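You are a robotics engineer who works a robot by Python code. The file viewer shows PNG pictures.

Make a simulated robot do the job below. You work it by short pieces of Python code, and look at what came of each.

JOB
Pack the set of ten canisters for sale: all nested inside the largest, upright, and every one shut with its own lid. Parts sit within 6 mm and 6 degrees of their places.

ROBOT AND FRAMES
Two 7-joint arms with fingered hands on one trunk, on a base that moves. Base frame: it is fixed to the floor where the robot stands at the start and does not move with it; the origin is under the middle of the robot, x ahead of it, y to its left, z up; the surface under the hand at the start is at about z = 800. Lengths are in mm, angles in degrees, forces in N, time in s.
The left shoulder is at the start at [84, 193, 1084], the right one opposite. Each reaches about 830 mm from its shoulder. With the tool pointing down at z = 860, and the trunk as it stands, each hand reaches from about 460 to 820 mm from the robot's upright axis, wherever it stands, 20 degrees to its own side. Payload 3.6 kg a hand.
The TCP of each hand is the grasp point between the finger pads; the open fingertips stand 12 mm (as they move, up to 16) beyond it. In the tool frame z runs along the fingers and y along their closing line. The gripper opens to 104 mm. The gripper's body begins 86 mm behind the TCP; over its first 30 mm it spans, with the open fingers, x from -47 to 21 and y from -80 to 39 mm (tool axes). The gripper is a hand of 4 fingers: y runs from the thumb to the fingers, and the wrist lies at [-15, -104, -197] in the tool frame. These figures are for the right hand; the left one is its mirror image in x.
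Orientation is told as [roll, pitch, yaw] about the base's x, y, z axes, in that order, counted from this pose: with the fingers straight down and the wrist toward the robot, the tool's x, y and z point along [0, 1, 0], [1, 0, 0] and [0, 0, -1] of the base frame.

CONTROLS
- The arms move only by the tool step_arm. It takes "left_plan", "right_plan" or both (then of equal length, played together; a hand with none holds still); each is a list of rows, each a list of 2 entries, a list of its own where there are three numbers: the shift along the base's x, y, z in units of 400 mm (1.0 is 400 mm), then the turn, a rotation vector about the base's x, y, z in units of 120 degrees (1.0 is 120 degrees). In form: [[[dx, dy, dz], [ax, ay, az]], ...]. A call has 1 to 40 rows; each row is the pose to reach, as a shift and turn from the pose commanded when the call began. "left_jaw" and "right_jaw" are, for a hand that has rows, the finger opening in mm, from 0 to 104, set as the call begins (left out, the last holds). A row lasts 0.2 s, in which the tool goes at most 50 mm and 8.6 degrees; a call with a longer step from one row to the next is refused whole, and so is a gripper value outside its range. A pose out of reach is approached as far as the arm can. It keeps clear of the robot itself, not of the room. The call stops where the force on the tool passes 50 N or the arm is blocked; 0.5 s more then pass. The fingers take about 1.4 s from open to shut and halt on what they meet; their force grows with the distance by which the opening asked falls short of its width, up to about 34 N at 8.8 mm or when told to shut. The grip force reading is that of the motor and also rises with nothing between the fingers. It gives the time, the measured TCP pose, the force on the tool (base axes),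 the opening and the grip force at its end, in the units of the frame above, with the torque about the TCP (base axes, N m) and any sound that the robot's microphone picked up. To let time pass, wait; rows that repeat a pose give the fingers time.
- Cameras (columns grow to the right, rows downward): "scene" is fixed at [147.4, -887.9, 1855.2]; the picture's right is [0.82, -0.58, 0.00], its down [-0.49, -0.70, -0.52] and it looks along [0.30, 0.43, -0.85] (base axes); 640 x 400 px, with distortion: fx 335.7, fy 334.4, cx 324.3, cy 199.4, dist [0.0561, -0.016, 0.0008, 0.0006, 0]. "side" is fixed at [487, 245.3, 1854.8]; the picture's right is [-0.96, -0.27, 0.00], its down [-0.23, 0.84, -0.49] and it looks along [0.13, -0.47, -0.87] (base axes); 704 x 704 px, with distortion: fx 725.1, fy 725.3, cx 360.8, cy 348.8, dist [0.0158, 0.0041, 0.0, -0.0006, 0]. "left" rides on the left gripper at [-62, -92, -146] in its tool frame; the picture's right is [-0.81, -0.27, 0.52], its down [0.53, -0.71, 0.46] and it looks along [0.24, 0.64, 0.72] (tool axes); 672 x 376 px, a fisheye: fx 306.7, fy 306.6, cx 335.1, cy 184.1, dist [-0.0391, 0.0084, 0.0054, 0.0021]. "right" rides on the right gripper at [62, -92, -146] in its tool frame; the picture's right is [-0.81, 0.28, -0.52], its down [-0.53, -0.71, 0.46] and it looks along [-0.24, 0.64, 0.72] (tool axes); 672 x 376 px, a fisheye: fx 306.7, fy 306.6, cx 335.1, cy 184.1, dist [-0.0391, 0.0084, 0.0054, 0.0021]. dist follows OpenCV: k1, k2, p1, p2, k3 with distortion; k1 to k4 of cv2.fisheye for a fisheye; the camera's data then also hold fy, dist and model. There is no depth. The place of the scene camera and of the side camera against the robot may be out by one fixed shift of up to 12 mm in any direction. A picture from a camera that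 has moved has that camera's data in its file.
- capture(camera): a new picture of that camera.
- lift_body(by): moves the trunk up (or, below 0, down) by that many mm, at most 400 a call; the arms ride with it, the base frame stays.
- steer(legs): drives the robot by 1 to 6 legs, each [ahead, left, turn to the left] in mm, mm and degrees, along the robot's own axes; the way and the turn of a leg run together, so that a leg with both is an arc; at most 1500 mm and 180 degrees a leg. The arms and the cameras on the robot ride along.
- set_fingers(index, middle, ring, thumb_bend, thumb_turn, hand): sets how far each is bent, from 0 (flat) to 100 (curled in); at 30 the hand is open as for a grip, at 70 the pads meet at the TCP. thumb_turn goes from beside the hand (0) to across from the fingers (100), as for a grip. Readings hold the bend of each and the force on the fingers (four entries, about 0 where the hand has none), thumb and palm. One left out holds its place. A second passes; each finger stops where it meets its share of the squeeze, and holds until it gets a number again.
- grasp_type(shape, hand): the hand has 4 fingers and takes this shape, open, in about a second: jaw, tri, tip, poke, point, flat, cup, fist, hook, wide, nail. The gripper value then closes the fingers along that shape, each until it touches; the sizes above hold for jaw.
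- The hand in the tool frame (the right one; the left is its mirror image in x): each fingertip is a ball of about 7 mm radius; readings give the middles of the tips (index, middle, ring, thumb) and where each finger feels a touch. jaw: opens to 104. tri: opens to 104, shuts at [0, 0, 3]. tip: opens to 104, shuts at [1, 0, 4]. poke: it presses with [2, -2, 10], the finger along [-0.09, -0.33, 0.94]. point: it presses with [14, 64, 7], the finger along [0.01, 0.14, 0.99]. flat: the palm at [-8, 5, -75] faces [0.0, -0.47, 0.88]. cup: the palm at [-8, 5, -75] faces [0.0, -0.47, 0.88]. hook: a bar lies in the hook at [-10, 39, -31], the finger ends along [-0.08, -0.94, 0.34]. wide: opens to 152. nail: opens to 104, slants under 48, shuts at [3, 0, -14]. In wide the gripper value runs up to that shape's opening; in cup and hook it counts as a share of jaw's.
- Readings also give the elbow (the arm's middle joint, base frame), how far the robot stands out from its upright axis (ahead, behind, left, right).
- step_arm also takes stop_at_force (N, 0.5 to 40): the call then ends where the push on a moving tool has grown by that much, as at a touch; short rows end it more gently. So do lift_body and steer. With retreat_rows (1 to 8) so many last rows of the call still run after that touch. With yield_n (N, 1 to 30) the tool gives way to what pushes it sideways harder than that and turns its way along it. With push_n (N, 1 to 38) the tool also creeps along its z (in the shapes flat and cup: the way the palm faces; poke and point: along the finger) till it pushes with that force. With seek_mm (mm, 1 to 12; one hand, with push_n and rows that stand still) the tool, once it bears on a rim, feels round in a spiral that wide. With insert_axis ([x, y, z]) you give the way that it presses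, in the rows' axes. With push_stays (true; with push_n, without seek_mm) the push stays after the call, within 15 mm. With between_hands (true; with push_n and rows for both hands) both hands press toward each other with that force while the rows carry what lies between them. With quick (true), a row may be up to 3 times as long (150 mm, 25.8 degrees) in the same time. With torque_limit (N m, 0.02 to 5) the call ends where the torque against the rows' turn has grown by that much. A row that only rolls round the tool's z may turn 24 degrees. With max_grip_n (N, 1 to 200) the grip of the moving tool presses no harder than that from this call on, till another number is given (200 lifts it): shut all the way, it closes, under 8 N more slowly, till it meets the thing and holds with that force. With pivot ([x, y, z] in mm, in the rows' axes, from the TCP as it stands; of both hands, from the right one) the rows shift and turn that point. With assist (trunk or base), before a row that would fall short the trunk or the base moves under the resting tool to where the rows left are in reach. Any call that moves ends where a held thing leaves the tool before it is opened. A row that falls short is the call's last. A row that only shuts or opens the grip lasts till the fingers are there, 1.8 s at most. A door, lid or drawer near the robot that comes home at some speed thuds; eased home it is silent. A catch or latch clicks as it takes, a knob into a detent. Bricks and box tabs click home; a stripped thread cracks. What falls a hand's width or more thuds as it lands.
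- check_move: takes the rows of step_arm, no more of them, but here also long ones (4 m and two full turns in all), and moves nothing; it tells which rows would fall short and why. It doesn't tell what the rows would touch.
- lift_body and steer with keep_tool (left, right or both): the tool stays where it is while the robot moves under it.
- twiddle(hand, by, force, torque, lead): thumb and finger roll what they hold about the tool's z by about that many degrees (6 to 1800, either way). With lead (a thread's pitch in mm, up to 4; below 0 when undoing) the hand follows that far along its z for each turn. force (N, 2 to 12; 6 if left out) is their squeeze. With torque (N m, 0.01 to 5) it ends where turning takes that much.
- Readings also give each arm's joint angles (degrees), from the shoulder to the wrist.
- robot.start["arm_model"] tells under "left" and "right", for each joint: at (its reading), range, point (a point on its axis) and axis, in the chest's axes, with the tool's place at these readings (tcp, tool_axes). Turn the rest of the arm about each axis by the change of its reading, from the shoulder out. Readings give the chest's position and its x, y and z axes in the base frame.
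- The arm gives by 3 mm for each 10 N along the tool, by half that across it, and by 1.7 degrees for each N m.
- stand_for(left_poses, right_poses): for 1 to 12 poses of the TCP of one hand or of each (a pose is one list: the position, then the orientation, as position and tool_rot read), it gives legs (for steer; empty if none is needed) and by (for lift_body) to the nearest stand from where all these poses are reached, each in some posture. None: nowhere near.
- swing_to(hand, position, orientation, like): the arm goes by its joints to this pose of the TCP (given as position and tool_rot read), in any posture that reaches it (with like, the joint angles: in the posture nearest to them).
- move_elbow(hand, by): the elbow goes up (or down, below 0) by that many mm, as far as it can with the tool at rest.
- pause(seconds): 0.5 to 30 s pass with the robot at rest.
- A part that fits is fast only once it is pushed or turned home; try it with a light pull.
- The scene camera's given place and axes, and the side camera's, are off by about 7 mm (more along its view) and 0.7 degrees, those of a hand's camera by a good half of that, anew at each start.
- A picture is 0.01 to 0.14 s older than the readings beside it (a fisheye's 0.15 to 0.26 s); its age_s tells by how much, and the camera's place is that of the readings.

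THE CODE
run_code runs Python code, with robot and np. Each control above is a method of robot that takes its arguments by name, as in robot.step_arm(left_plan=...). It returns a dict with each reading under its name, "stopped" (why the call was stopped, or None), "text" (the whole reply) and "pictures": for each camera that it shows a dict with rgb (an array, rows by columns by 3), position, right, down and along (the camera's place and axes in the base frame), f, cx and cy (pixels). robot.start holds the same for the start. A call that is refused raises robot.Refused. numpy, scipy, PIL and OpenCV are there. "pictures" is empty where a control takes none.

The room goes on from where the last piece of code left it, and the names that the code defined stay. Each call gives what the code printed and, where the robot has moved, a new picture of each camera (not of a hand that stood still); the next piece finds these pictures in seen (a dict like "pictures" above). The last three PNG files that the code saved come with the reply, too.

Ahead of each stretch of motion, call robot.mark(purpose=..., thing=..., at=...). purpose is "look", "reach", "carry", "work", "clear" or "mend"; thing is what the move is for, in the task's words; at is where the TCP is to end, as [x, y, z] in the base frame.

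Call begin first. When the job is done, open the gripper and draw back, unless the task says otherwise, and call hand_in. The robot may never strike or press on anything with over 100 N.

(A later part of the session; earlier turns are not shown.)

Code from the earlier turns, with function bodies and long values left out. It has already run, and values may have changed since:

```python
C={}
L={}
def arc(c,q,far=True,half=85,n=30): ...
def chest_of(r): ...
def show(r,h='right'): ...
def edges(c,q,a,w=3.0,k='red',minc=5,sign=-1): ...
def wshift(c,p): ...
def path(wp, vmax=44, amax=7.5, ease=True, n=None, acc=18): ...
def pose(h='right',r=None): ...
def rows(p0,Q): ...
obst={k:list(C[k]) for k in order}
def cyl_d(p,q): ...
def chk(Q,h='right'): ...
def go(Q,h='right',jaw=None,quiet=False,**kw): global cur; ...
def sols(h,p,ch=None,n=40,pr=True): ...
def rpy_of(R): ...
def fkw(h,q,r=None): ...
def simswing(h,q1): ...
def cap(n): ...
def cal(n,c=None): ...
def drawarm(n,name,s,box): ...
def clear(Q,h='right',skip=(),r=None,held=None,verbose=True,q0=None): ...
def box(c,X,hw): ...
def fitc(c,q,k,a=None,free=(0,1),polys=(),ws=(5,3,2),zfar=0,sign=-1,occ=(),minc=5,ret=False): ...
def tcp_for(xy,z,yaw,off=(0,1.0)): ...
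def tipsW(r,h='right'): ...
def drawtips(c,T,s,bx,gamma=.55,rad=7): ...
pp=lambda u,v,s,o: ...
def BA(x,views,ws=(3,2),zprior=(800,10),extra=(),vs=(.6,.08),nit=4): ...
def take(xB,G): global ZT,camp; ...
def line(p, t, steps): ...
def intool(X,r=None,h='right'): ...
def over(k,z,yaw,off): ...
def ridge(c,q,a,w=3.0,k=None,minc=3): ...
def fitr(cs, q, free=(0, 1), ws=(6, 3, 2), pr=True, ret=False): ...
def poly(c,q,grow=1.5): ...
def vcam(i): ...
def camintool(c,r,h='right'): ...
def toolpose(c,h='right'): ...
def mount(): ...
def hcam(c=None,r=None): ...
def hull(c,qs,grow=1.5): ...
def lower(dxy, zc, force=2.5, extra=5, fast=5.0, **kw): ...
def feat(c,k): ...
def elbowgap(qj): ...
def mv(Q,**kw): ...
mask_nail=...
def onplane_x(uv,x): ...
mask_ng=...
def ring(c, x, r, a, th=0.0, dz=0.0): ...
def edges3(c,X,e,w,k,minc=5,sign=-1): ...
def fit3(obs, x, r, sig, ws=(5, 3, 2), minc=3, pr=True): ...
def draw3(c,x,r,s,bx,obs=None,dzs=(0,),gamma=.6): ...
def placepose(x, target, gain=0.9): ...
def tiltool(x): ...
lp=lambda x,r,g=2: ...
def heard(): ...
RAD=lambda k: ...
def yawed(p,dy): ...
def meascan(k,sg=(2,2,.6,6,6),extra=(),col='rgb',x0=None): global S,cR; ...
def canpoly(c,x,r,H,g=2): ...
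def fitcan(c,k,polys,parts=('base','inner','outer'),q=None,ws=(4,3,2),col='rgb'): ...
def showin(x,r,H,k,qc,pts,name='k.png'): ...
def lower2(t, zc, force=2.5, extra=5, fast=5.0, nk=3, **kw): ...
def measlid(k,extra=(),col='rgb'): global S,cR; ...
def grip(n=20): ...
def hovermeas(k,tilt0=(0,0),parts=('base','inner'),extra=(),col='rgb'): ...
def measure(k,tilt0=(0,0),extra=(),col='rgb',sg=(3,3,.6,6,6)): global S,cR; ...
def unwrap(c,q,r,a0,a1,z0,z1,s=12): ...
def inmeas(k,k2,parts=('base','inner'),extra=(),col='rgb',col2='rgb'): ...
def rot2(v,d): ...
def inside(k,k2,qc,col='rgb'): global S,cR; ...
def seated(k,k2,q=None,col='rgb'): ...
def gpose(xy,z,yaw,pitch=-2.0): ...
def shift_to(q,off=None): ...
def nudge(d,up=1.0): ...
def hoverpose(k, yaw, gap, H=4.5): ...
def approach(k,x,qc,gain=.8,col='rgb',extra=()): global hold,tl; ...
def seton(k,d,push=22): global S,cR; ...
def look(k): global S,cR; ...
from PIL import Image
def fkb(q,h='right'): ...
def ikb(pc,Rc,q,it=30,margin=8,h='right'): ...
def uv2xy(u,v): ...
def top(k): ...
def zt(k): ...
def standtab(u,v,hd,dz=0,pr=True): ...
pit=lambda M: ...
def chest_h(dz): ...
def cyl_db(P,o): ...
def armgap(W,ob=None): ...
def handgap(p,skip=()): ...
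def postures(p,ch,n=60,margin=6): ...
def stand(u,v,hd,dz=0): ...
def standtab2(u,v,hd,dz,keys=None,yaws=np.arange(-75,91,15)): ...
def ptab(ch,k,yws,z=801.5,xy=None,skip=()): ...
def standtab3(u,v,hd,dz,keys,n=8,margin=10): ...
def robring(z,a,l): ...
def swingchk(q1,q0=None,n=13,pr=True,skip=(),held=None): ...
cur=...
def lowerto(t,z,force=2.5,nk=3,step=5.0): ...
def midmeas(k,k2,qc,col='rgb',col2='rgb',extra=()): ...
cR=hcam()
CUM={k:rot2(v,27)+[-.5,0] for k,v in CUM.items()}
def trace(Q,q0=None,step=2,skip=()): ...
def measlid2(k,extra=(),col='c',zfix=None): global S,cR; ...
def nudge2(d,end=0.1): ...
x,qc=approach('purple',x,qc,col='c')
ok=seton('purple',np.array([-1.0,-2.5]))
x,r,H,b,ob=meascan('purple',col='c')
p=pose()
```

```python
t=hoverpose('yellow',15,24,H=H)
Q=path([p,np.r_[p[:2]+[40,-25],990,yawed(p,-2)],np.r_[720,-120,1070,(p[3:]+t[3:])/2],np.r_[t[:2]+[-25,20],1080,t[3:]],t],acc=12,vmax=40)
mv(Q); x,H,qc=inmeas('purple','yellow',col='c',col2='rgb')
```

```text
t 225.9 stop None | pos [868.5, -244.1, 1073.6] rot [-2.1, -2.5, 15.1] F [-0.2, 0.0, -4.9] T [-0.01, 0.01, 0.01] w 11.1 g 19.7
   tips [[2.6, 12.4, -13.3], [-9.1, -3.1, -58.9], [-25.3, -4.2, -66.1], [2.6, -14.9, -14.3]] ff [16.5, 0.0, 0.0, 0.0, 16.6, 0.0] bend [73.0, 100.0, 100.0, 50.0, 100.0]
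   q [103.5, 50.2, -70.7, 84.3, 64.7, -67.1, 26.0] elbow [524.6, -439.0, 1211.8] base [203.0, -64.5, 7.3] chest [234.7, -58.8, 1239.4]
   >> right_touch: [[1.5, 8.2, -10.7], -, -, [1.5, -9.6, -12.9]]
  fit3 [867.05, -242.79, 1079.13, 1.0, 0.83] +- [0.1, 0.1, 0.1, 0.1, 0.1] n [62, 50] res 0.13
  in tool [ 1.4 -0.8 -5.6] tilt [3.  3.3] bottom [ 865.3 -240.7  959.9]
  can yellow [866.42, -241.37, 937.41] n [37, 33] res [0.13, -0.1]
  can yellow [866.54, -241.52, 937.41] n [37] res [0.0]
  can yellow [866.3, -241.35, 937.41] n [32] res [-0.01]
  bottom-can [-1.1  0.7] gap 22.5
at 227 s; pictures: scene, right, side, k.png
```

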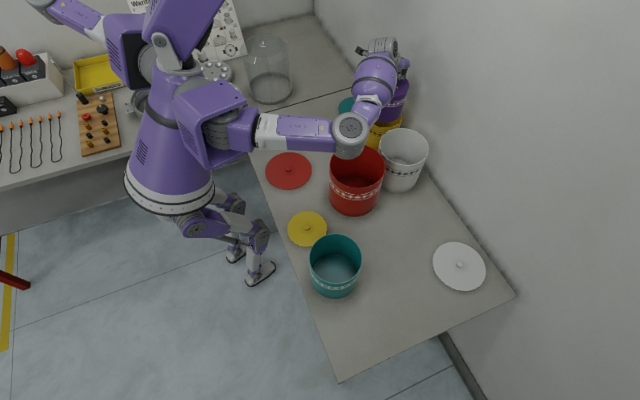

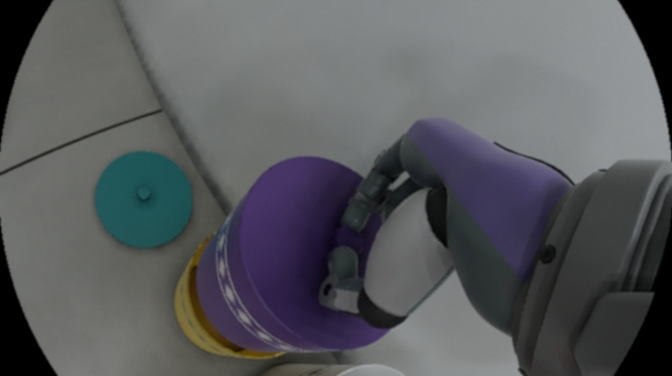

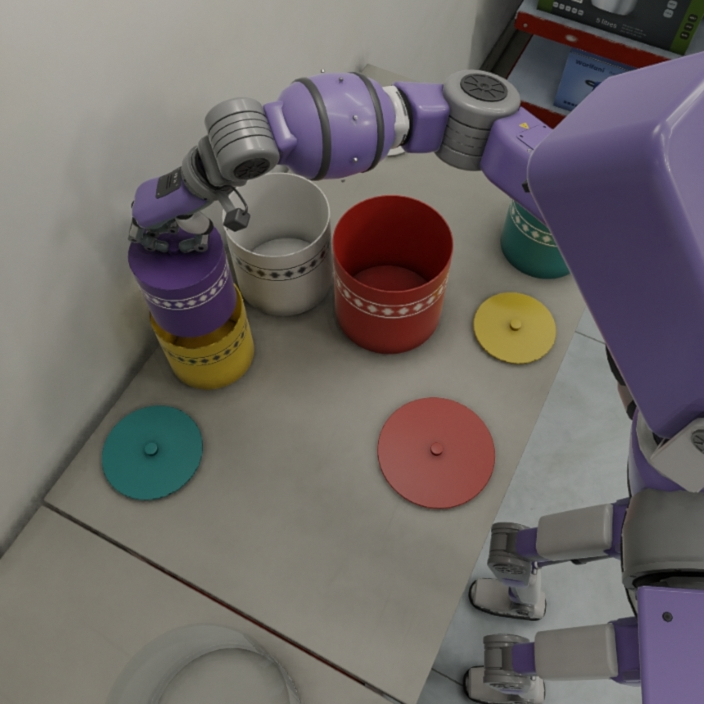

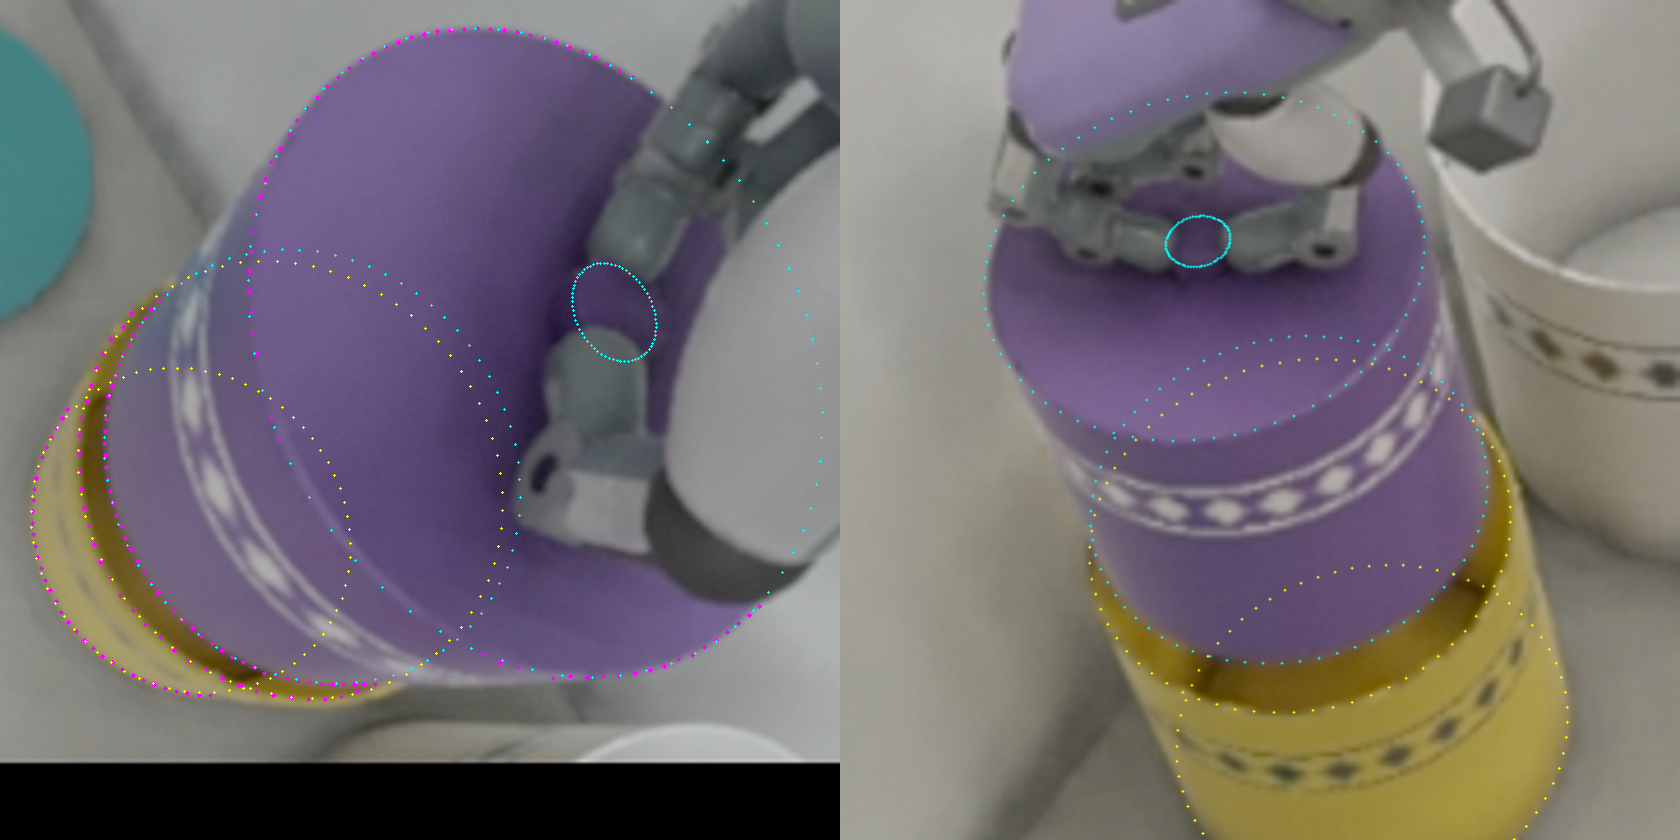

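```python
hold=intool(x); tl=tiltool(x)
t=placepose(x,[qc[0]-1.2,qc[1]+.5,ZT+2.3+H],gain=.8); print(t)
r_=lowerto(t,t[2]+24,force=3)
def midmeas(k,k2,qc,col='c',col2='rgb',extra=(),parts=('base','inner')):
    x,r,ob=measure(k,tl,sg=(3,3,.15,.6,.6),col=col,extra=extra)
    pl=mask_ng+[lp(x,r,1.5)]+list(extra)
    qc,uv=fitcan(cR,k2,pl,parts,q=qc,col=col2,ws=(6,4,3,2)); showin(x,r,0,k2,qc,np.vstack([uv,ob[0][2]]))
    for pt in parts: fitcan(cR,k2,pl,(pt,),q=qc,ws=(2,),col=col2)
    print('  lid-can',x[:2]-qc[:2],'over rim',round(x[2]-qc[2],1)); return x,qc
x,qc=midmeas('purple','yellow',qc)
```

```text
[ 866.7 -242.2  919.6   -3.    -2.9   15.1]
t 232.6 stop None | pos [866.7, -241.2, 942.8] rot [-2.8, -3.0, 15.1] F [0.5, 0.1, -5.2] T [-0.03, -0.04, 0.03] w 11.2 g 20.4
   tips [[2.6, 12.4, -13.3], [-9.1, -3.1, -58.9], [-25.3, -4.2, -66.1], [2.6, -14.9, -14.3]] ff [17.3, 0.0, 0.0, 0.0, 17.2, 0.0] bend [73.0, 100.0, 100.0, 50.0, 100.0]
   q [90.5, 49.5, -74.8, 83.1, 54.3, -52.5, 31.7] elbow [517.2, -437.4, 1158.1] base [203.0, -64.5, 7.3] chest [234.7, -58.9, 1239.5]
   >> right_touch: [[2.5, 8.5, -11.4], -, -, [2.0, -10.5, -12.3]]
  fit3 [865.43, -239.78, 948.78, 1.01, 1.5] +- [0.1, 0.1, 0.2, 0.3, 0.2] n [75] res 0.26
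  in tool [ 1.4 -0.5 -6.1] tilt [4.2 4.2]
  can yellow [866.88, -240.52, 937.41] n [36, 36] res [0.03, 0.02]
  can yellow [866.9, -240.57, 937.41] n [37] res [0.0]
  can yellow [866.88, -240.49, 937.41] n [36] res [0.05]
  lid-can [-1.5  0.7] over rim 11.4
at 233 s; pictures: scene, right, side, k.png
```

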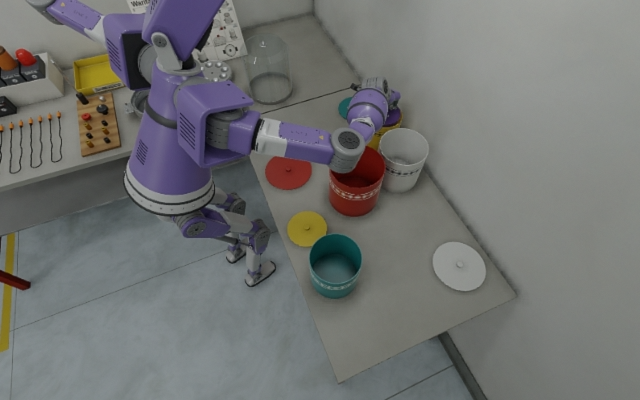

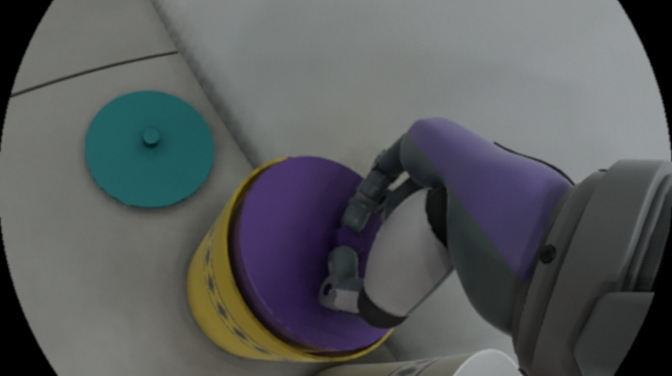

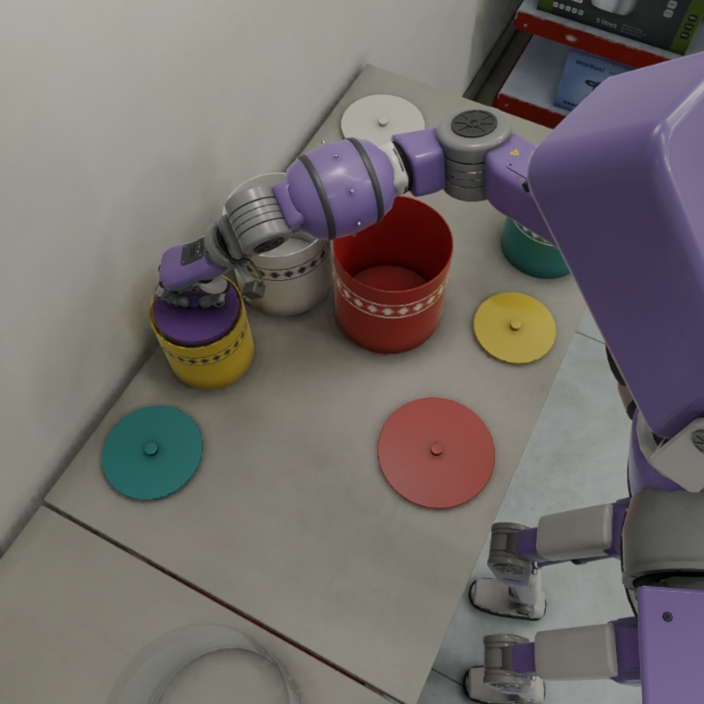

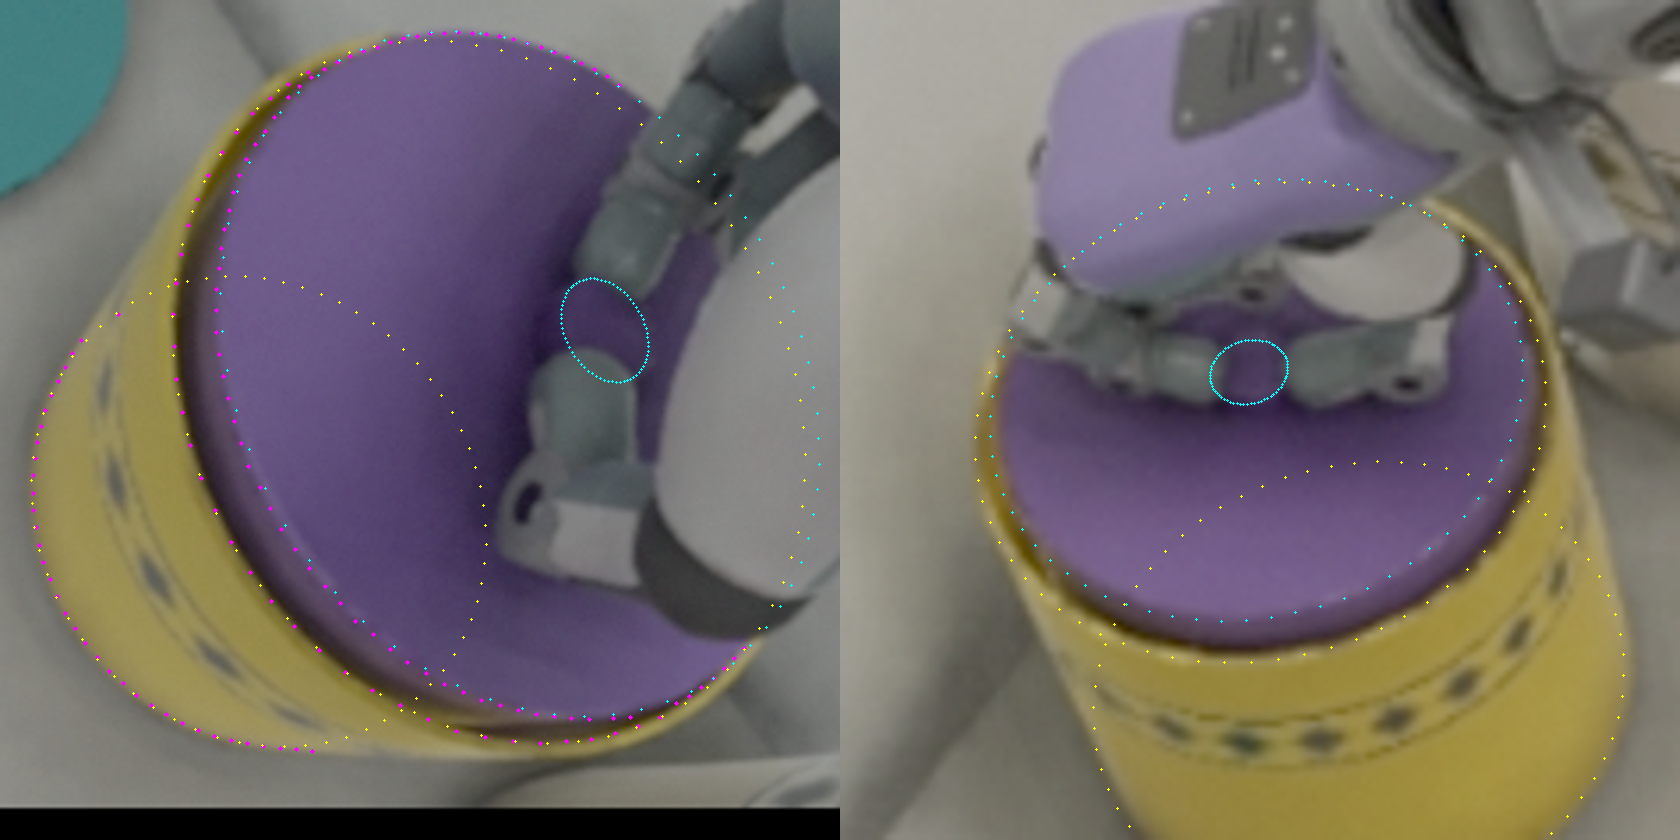

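```python
hold=np.array([1.4,-.7,-5.7]); p=pose(); t=p.copy(); t[:2]+=[0.4,-0.2]; t[2]=ZT+2.3+H+hold[2]
lower2(t,t[2]+1,force=5)
x,qc=inside('purple','yellow',qc)
```

```text
t 236.0 stop stopped in row 13 (right hand): the force on the tool changed by as much as was asked; the commanded pose now lies on the row's line, as far along as the tool got | pos [867.6, -242.3, 919.6] rot [-2.8, -3.0, 15.1] F [-0.3, 0.2, -4.6] T [0.0, 0.01, -0.03] w 11.2 g 19.8
   tips [[2.6, 12.4, -13.3], [-9.1, -3.1, -58.9], [-25.3, -4.2, -66.1], [2.6, -14.9, -14.3]] ff [18.3, 0.1, 0.0, 0.0, 18.6, 0.0] bend [73.0, 100.0, 100.0, 50.0, 100.0]
   q [88.5, 48.4, -76.0, 80.6, 53.0, -49.4, 32.0] elbow [514.5, -433.0, 1148.6] base [203.0, -64.5, 7.3] chest [233.8, -58.4, 1241.1]
   >> right_touch: [[2.1, 9.6, -11.5], -, -, [2.1, -9.5, -12.4]]
  fit3 [867.6, -241.4, 925.18, 0.0, -0.0] +- [0.3, 0.2, 0.0, 0.0, 0.0] n [20] res 0.12
  can yellow [866.16, -241.7, 937.41] n [36] res [-0.01]
  offset [1.4 0.3] by grip [0.  0.8]
at 236 s; pictures: scene, right, side, k.png
```

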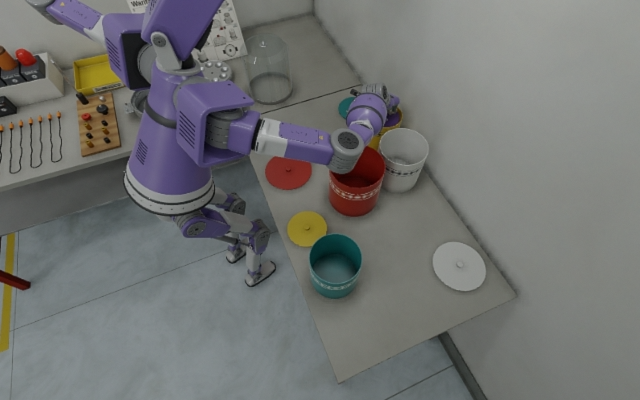

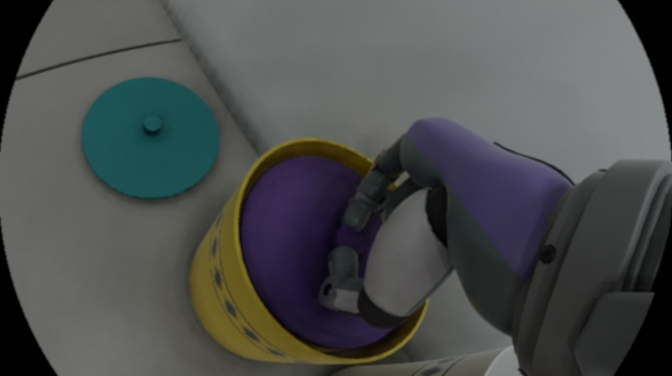

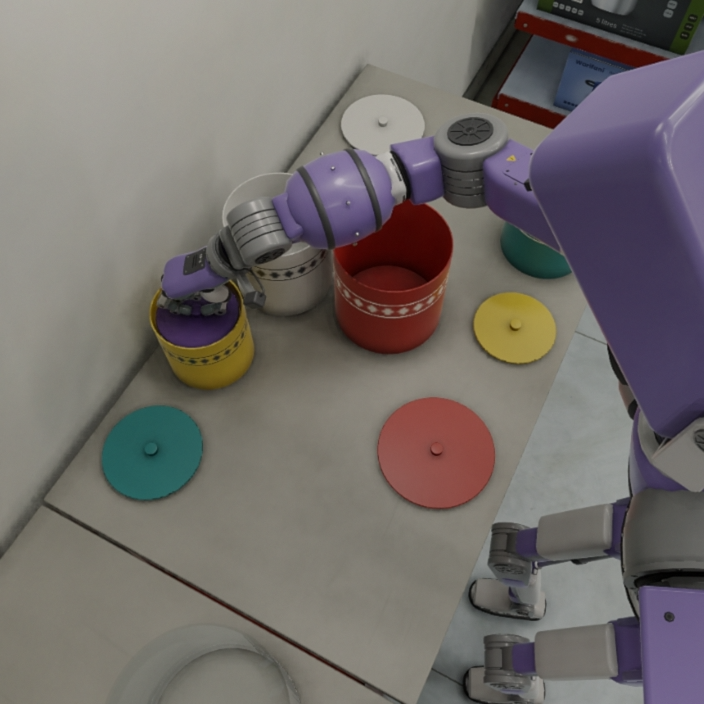

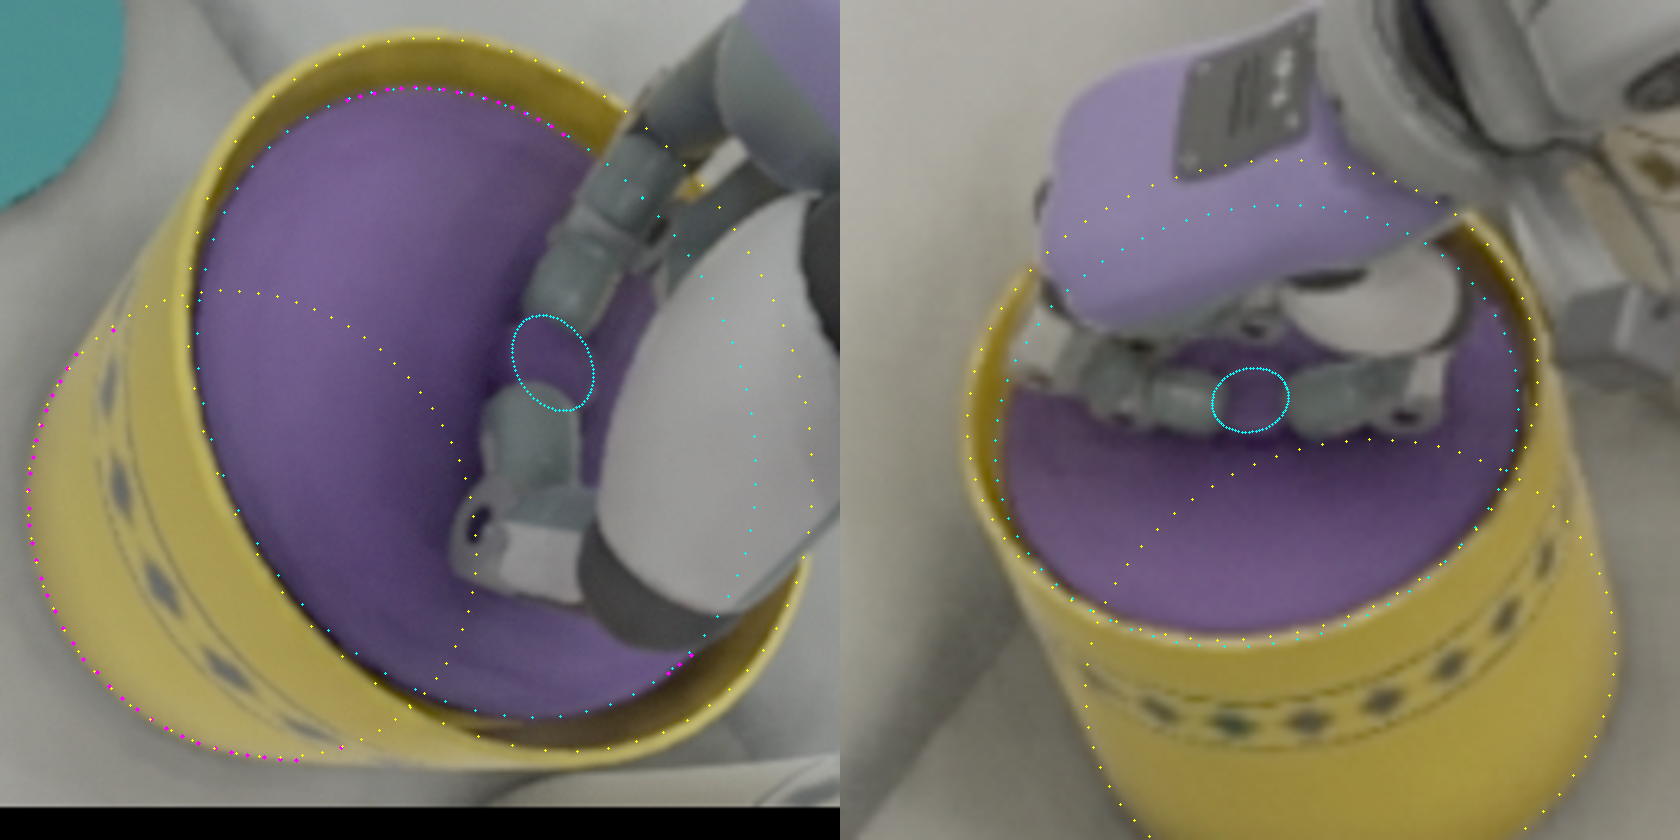

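```python
p=pose()
go([p+[-1.5,0,0,0,0,0],p+[-1.5,0,-1.2,0,0,0],p+[-1.5,0,-2.0,0,0,0]],quiet=True); print(pose(),cur['right_force'])
robot.mark(purpose='clear',thing='purple canister in the yellow canister',at=[float(a) for a in p[:3]+[0,0,60]])
p=pose(); go([p]*3,jaw=20,quiet=True); print(cur['right_width'],cur['right_finger forces'],cur['right_force'])
p=pose(); mv(path([p,p+[0,0,62,0,0,0]],acc=9),jaw=26)
cR=hcam(); S=cal('side')
def seated(k,k2,q=None,col='rgb',col2='rgb'):
    zt_=C[k][2]+4.6
    qc,uv=fitcan(cR,k2,mask_nail,('base','inner'),ws=(6,3,2),q=q,col=col2)
    x,ob=fit3([(cR,col,mask_nail,arc(cR,qc,True,125,90),0,0)],np.r_[qc[:2],zt_,0,0],RAD(k)+.1,[4,4,.01,.01,.01],ws=(5,3,2))
    print('  offset',x[:2]-qc[:2]); showin(x,RAD(k),0,k2,qc,np.vstack([uv,ob[0][2]])); return x,qc
x,qc=seated('purple','yellow',qc)
```

```text
[ 865.5 -242.2  920.7   -2.9   -3.1   15. ] [-0.9, -0.6, -1.7]
19.9 [0.0, 0.1, 0.0, 0.1, 0.0, 0.0] [0.6, -0.8, 0.3]
t 240.3 stop None | pos [865.0, -242.9, 980.6] rot [-2.7, -3.0, 15.1] F [-1.1, -0.5, -0.5] T [-0.01, 0.02, 0.0] w 25.1 g 0.1
   tips [[2.2, 20.2, -12.6], [-9.4, -3.1, -47.1], [-24.9, -7.1, -54.6], [2.7, -21.0, -14.5]] ff [0.1, 0.1, 0.0, 0.1, 0.0, 0.0] bend [71.0, 93.0, 95.0, 50.0, 100.0]
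   q [93.2, 50.5, -72.9, 84.9, 56.8, -56.9, 30.2] elbow [516.6, -442.6, 1171.9] base [203.0, -64.5, 7.3] chest [233.5, -58.3, 1241.1]
  can yellow [865.61, -240.66, 937.41] n [37, 58] res [-0.19, 0.03]
  fit3 [865.3, -240.44, 925.07, 0.0, 0.0] +- [0.1, 0.1, 0.0, 0.0, 0.0] n [66] res 0.14
  offset [-0.3  0.2]
at 240 s; pictures: scene, right, side, k.png
```

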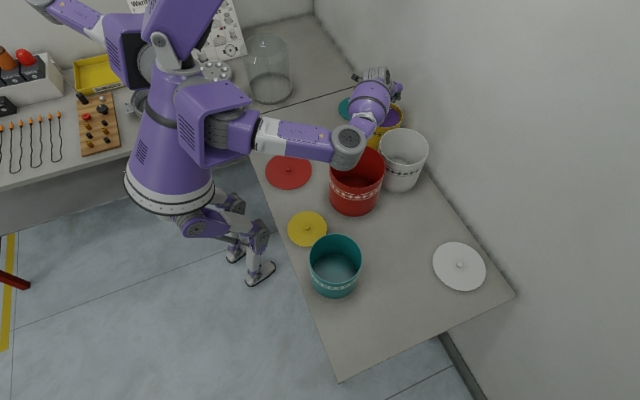

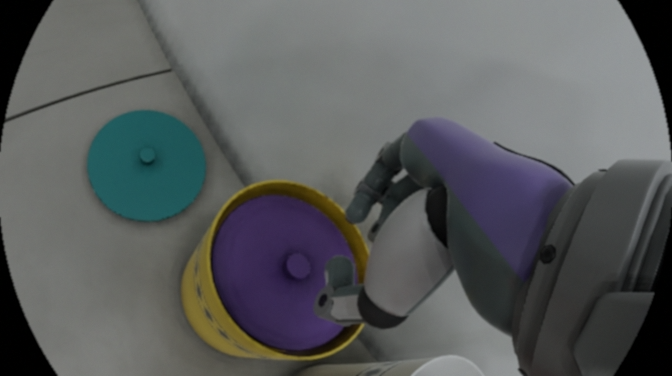

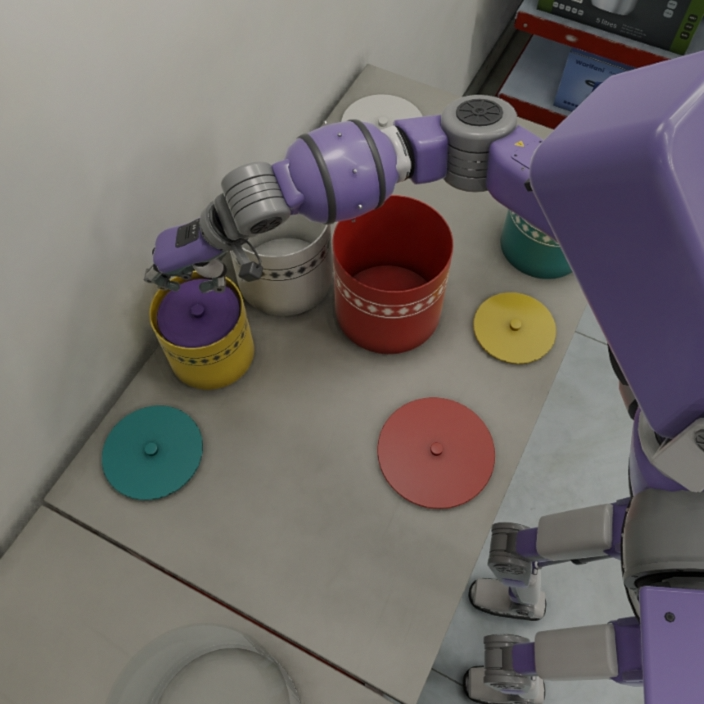

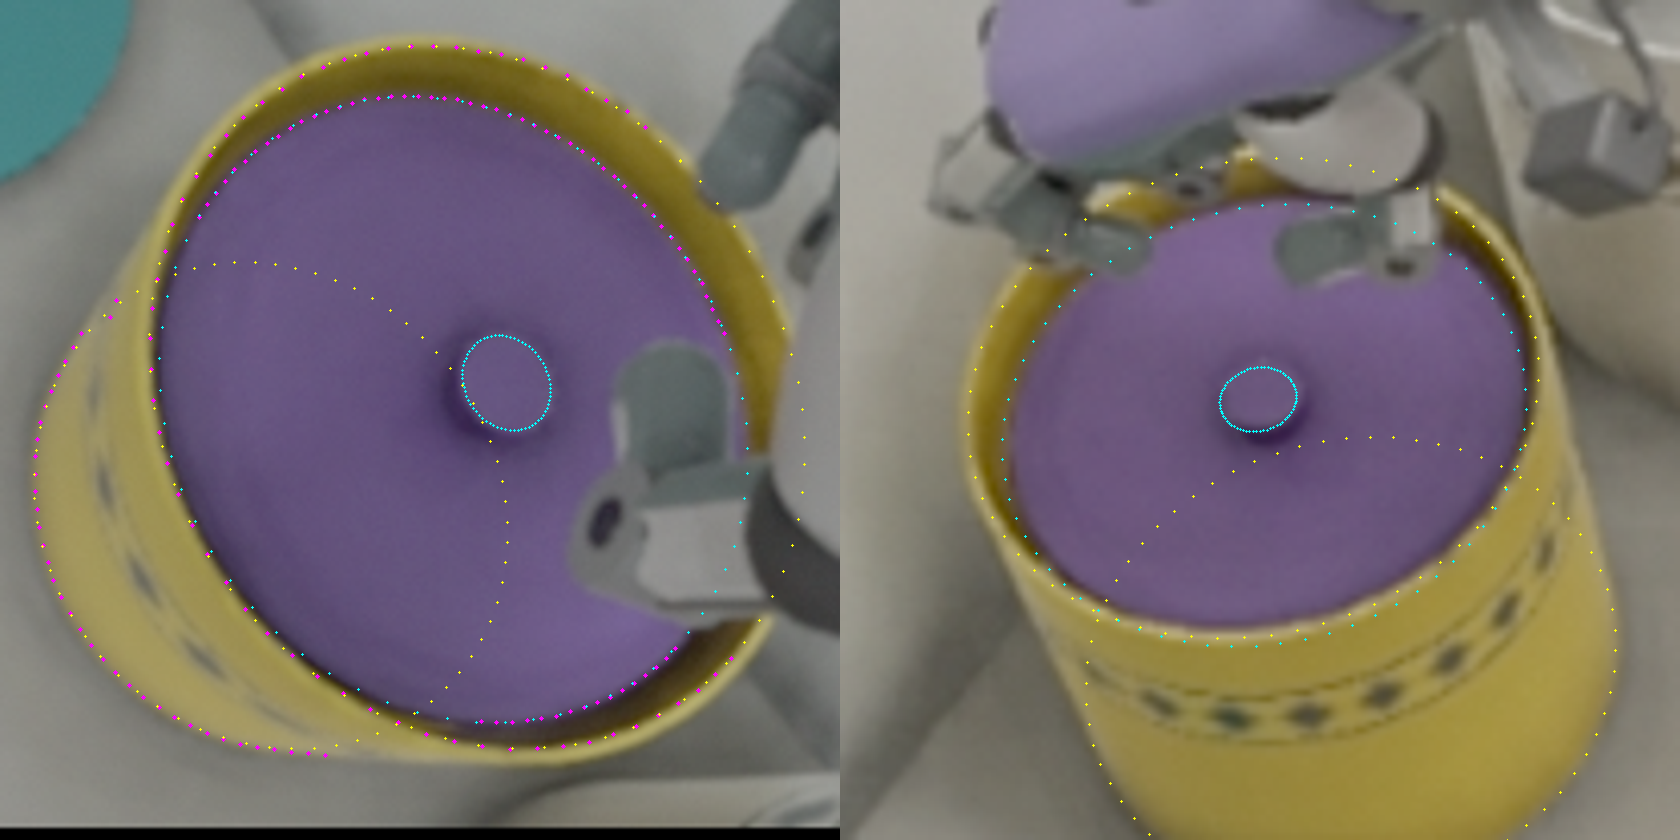

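```python
C['yellow'][:2]=[866.0,-241.0]; obst['yellow'][:2]=[866.0,-241.0]
CUM={k:rot2(v,-19.8)+[-.3,.2] for k,v in CUM.items()}; CUM['purple']=np.array([-.3,.2]); print(CUM)
ch=chest_of(cur); p=pose()
for yw in (-30,-15,0,10,20):
    pg=gpose(L['yellow'],801.5,yw); q,W=postures(pg,ch,n=120,margin=4); g=armgap(W); print(yw,handgap(pg))
    if len(q):
        for i in np.linspace(0,len(q)-1,3).astype(int): print('    ',np.round(q[i]),np.round(W[i,3]),round(g[i]))
for yw in (-15,0,12):
    t=gpose(L['yellow'],825,yw)
    Q=path([p,np.r_[790,-260,1020,0,-2,15],np.r_[600,-370,1030,0,-2,15],np.r_[440,-420,1000,0,-2,(15+yw)/2],np.r_[t[:2]+[3,0],900,0,-2,yw],t])
    Qa=np.vstack([Q,[t-[0,0,24,0,0,0]]]); print(yw); trace(Qa,step=3); chk(Qa)
```

```text
{'blue': array([ 0.7, -1.5]), 'pink': array([ 4. , -1.7]), 'green': array([2.7, 0.4]), 'cream': array([ 2.3, -0.1]), 'orange': array([-0.8,  0.4]), 'purple': array([-0.3,  0.2])}
-30 (63, 'teal')
     [  1.  93. -71. 137. -33. -74. 147.] [ 323. -557. 1221.] 98
     [  75.   95. -143.  137.  -33.  -71.  142.] [ 294. -560. 1222.] 100
     [  64.   94. -132.  137.  -33.  -72.  143.] [ 302. -559. 1222.] 99
-15 (65, 'teal')
     [ 12.  97. -85. 134. -45. -65. 143.] [ 321. -557. 1240.] 95
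     [  76.  102. -143.  134.  -44.  -57.  134.] [ 267. -560. 1241.] 99
     [  63.   99. -132.  134.  -45.  -59.  137.] [ 284. -560. 1241.] 97
0 (63, 'teal')
     [  80.  108. -143.  130.  -55.  -41.  130.] [ 238. -557. 1255.] 74
     [  78.  107. -142.  130.  -55.  -41.  130.] [ 242. -558. 1255.] 74
     [  54.  102. -123.  130.  -57.  -48.  137.] [ 283. -559. 1257.] 74
10 (50, 'teal')
     [  84.  112. -143.  128.  -64.  -29.  129.] [ 218. -554. 1259.] 56
     [  83.  111. -143.  128.  -64.  -30.  129.] [ 220. -554. 1259.] 56
     [  49.  103. -117.  128.  -67.  -42.  139.] [ 286. -558. 1266.] 56
20 (37, 'teal')
     [  89.  115. -143.  125.  -78.  -17.  134.] [ 197. -549. 1258.] 39
     [  89.  115. -143.  125.  -78.  -17.  134.] [ 198. -549. 1258.] 39
     [  34.  103. -103.  125.  -77.  -39.  144.] [ 302. -557. 1272.] 39
-15
0 [ 851 -245  990   -2   -3   15] q [ 93  53 -72  89  58 -58  31] elb [ 508 -451 1176] e 0.0 arm 121 hand (59, 'yellow')
3 [ 747 -279 1024    0   -2   15] q [ 92  72 -70 114  62 -62  39] elb [ 431 -518 1202] e 0.0 arm 158 hand (78, 'red')
6 [ 643 -348 1030    0   -2   15] q [ 88  98 -71 132  69 -51  35] elb [ 305 -559 1250] e 0.0 arm 183 hand (47, 'red')
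9 [ 529 -397 1024    0   -2   11] q [ 87 127 -80 144  75 -35  24] elb [ 167 -531 1307] e 3.4 arm 197 hand (42, 'red')
12 [ 422 -421  980    0   -2   -5] q [  87  147 -106  144   81  -17    7] elb [  77 -468 1330] e 33.9 arm 170 hand (54, 'red')
15 [ 393 -423  863    0   -2  -15] q [ 109  147 -144  144    1  -31   62] elb [  50 -463 1222] e 2.0 arm 124 hand (65, 'teal')
18 [ 392 -423  801    0   -2  -15] q [ 119  147 -147  134   19  -28   43] elb [  54 -461 1178] e 26.4 arm 79 hand (65, 'teal')
check: right hand would fall short: row 10, 11, 12, 13, 14, 15, 16, 17, 18, 19 (row 10: joint 4 at its end (1 is at the shoulder); short by 17.0 mm and 1.0 degrees; another posture of the arm reaches the last pose; with assist the robot looks for a place from which the rows are in reach)
0
0 [ 851 -245  990   -2   -3   15] q [ 93  53 -72  89  58 -58  31] elb [ 508 -450 1176] e 0.0 arm 121 hand (59, 'yellow')
3 [ 748 -279 1024    0   -2   15] q [ 92  72 -70 114  62 -62  39] elb [ 431 -518 1202] e 0.0 arm 158 hand (78, 'red')
6 [ 644 -347 1030    0   -2   15] q [ 88  98 -71 132  68 -51  35] elb [ 306 -559 1249] e 0.0 arm 183 hand (47, 'red')
9 [ 530 -396 1024    0   -2   13] q [ 86 127 -80 144  76 -34  22] elb [ 167 -531 1308] e 0.7 arm 197 hand (42, 'red')
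12 [ 422 -421  979    0   -2    5] q [  87  147 -105  144   93  -18  -13] elb [  77 -468 1330] e 21.0 arm 172 hand (54, 'red')
15 [ 393 -422  863    0   -2    0] q [ 108  147 -139  140   26  -20   30] elb [  51 -464 1229] e 0.1 arm 105 hand (64, 'teal')
18 [ 392 -422  801    0   -2    0] q [ 119  147 -147  130   37  -21   14] elb [  55 -461 1176] e 13.1 arm 64 hand (63, 'teal')
check: right hand would fall short: row 10, 11, 12, 13, 14, 15, 16, 17, 18 (row 10: joint 4 at its end (1 is at the shoulder); short by 9.0 mm and 0.0 degrees; another posture of the arm reaches the last pose; with assist the robot looks for a place from which the rows are in reach)
12
0 [ 851 -245  990   -2   -3   15] q [ 93  53 -72  89  58 -58  31] elb [ 508 -450 1176] e 0.0 arm 121 hand (59, 'yellow')
3 [ 748 -279 1024    0   -2   15] q [ 92  72 -70 114  62 -62  39] elb [ 431 -518 1202] e 0.0 arm 158 hand (78, 'red')
6 [ 644 -347 1030    0   -2   15] q [ 88  98 -71 132  68 -51  35] elb [ 306 -559 1249] e 0.0 arm 183 hand (47, 'red')
9 [ 530 -396 1024    0   -2   15] q [ 86 127 -80 144  78 -34  19] elb [ 167 -531 1309] e 0.1 arm 197 hand (42, 'red')
12 [ 422 -421  979    0   -2   13] q [  87  147 -104  144  101  -20  -26] elb [  78 -469 1329] e 10.8 arm 174 hand (54, 'red')
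15 [ 393 -422  863    0   -2   12] q [ 105  144 -136  137   56  -15   -4] elb [  65 -478 1241] e 0.1 arm 89 hand (56, 'teal')
18 [ 392 -422  801    0   -2   12] q [ 121  147 -147  127   61  -19  -20] elb [  57 -460 1170] e 2.0 arm 51 hand (48, 'teal')
check: right hand would fall short: row 11, 12, 13, 14, 15, 16 (row 11: joint 4 at its end (1 is at the shoulder); short by 41.0 mm and 1.0 degrees; another posture of the arm reaches the last pose; with assist the robot looks for a place from which the rows are in reach)
at 240 s; pictures: scene, side
```

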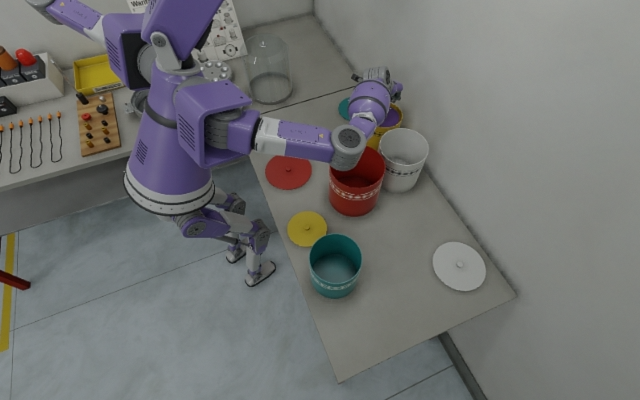

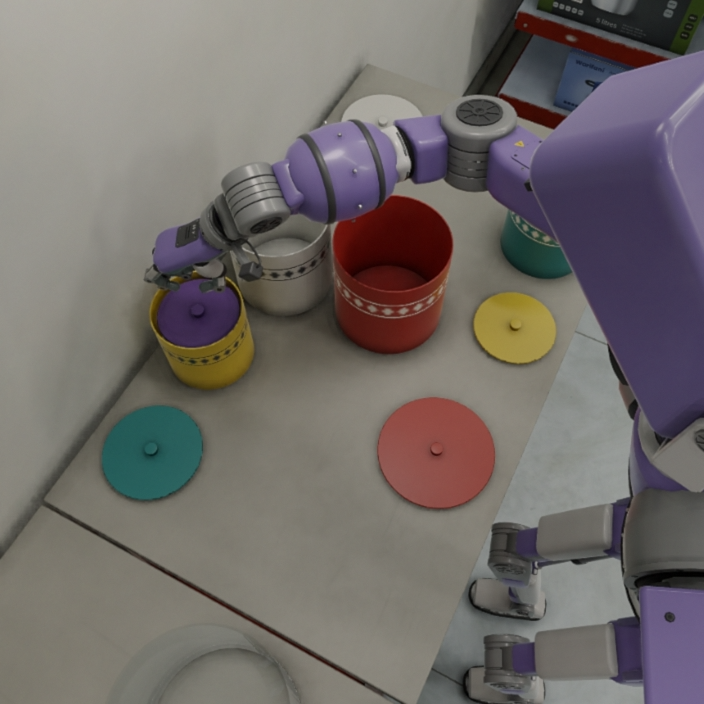

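```python
def trypath(wp,yw,step=3,zend=825):
    t=gpose(L['yellow'],zend,yw); Q=path([p]+[np.r_[w[:3],0,-2,w[3]] for w in wp]+[t]); Qa=np.vstack([Q,[t-[0,0,zend-801,0,0,0]]]); trace(Qa,step=step); chk(Qa); return Q
print('far side'); Qf=trypath([(790,-280,1020,18),(620,-450,1028,22),(480,-510,1010,24),(410,-465,930,22)],15)
print('near side'); Qn=trypath([(780,-200,985,10),(620,-200,880,0),(480,-270,832,-15),(415,-370,826,-20)],-20)
print('near side 2'); Qn2=trypath([(780,-200,985,18),(620,-210,880,25),(490,-270,830,30),(415,-370,826,15)],0)
```

```text
far side
0 [ 851 -248  990   -2   -3   16] q [ 93  53 -72  88  59 -58  30] elb [ 506 -452 1176] e 0.0 arm 121 hand (58, 'yellow')
3 [ 757 -308 1023    0   -2   19] q [ 91  75 -69 109  69 -57  26] elb [ 420 -524 1205] e 0.0 arm 159 hand (67, 'red')
6 [ 673 -404 1027    0   -2   21] q [ 87  98 -71 117  86 -45   8] elb [ 305 -559 1250] e 0.0 arm 181 hand (45, 'red')
9 [ 571 -478 1025    0   -2   23] q [ 90 120 -81 120 110 -39 -24] elb [ 193 -544 1287] e 0.0 arm 199 hand (43, 'red')
12 [ 456 -504  996    0   -2   24] q [ 99 140 -97 125 120 -41 -49] elb [  93 -497 1281] e 0.0 arm 183 hand (61, 'red')
15 [ 401 -450  897    0   -2   20] q [  99  142 -123  133  104  -19  -49] elb [  76 -485 1271] e 0.1 arm 94 hand (41, 'teal')
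18 [ 393 -422  825    0   -2   15] q [ 113  142 -143  130   63  -15  -17] elb [  70 -481 1207] e 0.0 arm 59 hand (46, 'teal')
19 [ 393 -422  801    0   -2   15] q [ 121  146 -147  126   67  -19  -27] elb [  59 -463 1170] e 0.1 arm 47 hand (44, 'teal')
check: every row is in reach
near side
0 [ 851 -233  982   -2   -3   14] q [ 93  51 -73  89  55 -59  34] elb [ 512 -444 1172] e 0.0 arm 116 hand (51, 'yellow')
3 [ 743 -200  974    0   -2    8] q [ 88  59 -74 117  44 -70  61] elb [ 481 -475 1166] e 0.0 arm 114 hand (63, 'yellow')
6 [ 644 -200  894    0   -2    2] q [ 74  63 -80 132  22 -76  83] elb [ 446 -491 1134] e 0.0 arm 60 hand (64, 'red')
9 [ 534 -230  846    0   -2   -9] q [ 58  66 -89 144  -1 -88 103] elb [ 401 -507 1111] e 0.0 arm 75 hand (47, 'red')
12 [ 445 -315  828    0   -2  -18] q [  61   80 -119  144  -25  -83  126] elb [ 355 -542 1163] e 16.3 arm 114 hand (40, 'red')
15 [ 396 -410  825    0   -2  -20] q [  61  101 -128  141  -38  -64  134] elb [ 281 -560 1250] e 0.0 arm 120 hand (67, 'red')
17 [ 392 -423  801    0   -2  -20] q [  61   97 -130  135  -41  -64  139] elb [ 292 -560 1235] e 0.0 arm 98 hand (65, 'teal')
check: right hand would fall short: row 11, 12, 13, 14, 15, 16, 17, 18 (row 11: joint 4 at its end (1 is at the shoulder); short by 37.0 mm and 3.0 degrees; another posture of the arm reaches the last pose; with assist the robot looks for a place from which the rows are in reach)
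near side 2
0 [ 850 -233  982   -2   -3   16] q [ 93  51 -73  89  56 -58  33] elb [ 512 -445 1172] e 0.0 arm 116 hand (51, 'yellow')
3 [ 738 -201  972    0   -2   20] q [ 87  62 -74 116  50 -61  47] elb [ 469 -487 1171] e 0.0 arm 114 hand (65, 'yellow')
6 [ 636 -208  889    0   -2   24] q [ 72  71 -80 131  29 -53  59] elb [ 415 -517 1157] e 0.0 arm 61 hand (40, 'red')
9 [ 523 -247  837    0   -2   29] q [ 55  84 -87 139  -1 -42  73] elb [ 351 -547 1183] e 0.1 arm 62 hand (40, 'red')
12 [ 433 -339  827    0   -2   21] q [  43  100 -100  139  -45  -38  112] elb [ 303 -558 1256] e 0.0 arm 107 hand (44, 'red')
15 [ 394 -416  825    0   -2    2] q [  42  105 -111  135  -58  -48  137] elb [ 288 -556 1281] e 0.0 arm 84 hand (67, 'red')
17 [ 392 -422  801    0   -2    0] q [  42  100 -113  130  -57  -51  139] elb [ 297 -559 1257] e 0.0 arm 74 hand (63, 'teal')
check: every row is in reach
at 240 s; pictures: scene, side
```

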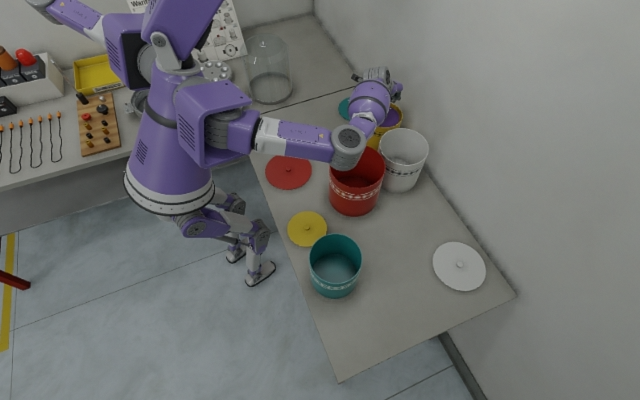

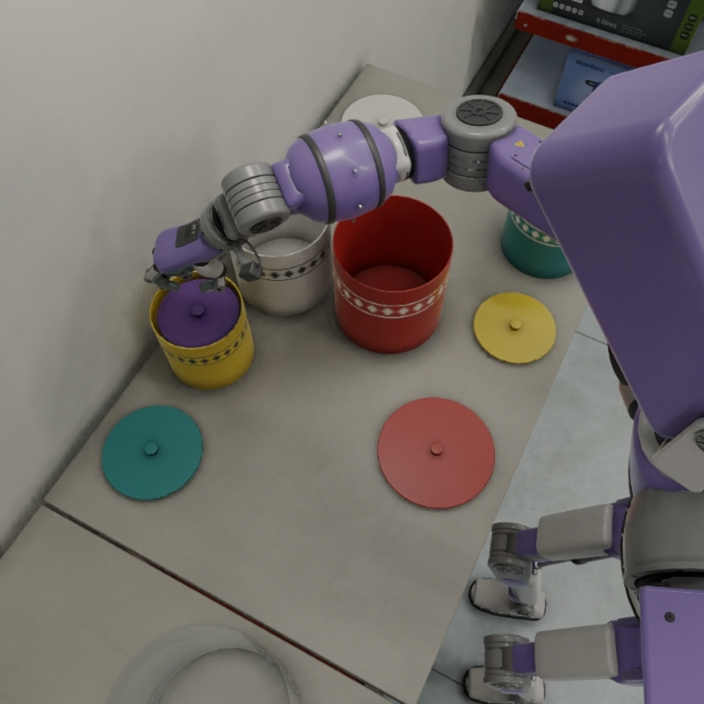

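```python
pg=gpose(L['yellow'],801.5,0)
robot.mark(purpose='reach',thing='yellow lid',at=[float(a) for a in pg[:3]])
w=clear(Qn2); mv(Qn2)
x=measlid2('yellow')
```

```text
rows 17 ikerr 0.1 {'hand': (34, 'red', 7), 'fore': (53, 'red', 8), 'upper': (150, 'red', 0)} q [  42.  105. -111.  134.  -58.  -49.  138.] elbow [ 288. -556. 1282.]
t 244.2 stop None | pos [392.5, -422.4, 824.1] rot [-0.3, -2.1, 0.2] F [-0.9, 0.4, 0.5] T [-0.01, 0.01, -0.02] w 25.1 g 0.2
   tips [[2.2, 20.2, -12.6], [-9.4, -3.1, -47.1], [-24.9, -7.1, -54.6], [2.7, -21.0, -14.5]] ff [0.1, 0.0, 0.0, 0.0, 0.0, 0.0] bend [71.0, 93.0, 95.0, 50.0, 100.0]
   q [44.0, 105.4, -113.4, 134.6, -57.7, -49.0, 137.6] elbow [285.0, -557.8, 1281.2] base [203.0, -64.5, 7.3] chest [235.7, -58.3, 1239.9]
  fit3 [392.66, -421.66, 808.28, -0.09, 0.24] +- [0.1, 0.1, 0.1, 0.2, 0.1] n [83] res 0.10
  in tool [ 0.8 -0.4 15.8] shift [ 0.6 -0.6]
at 244 s; pictures: scene, right, side, k.png
```

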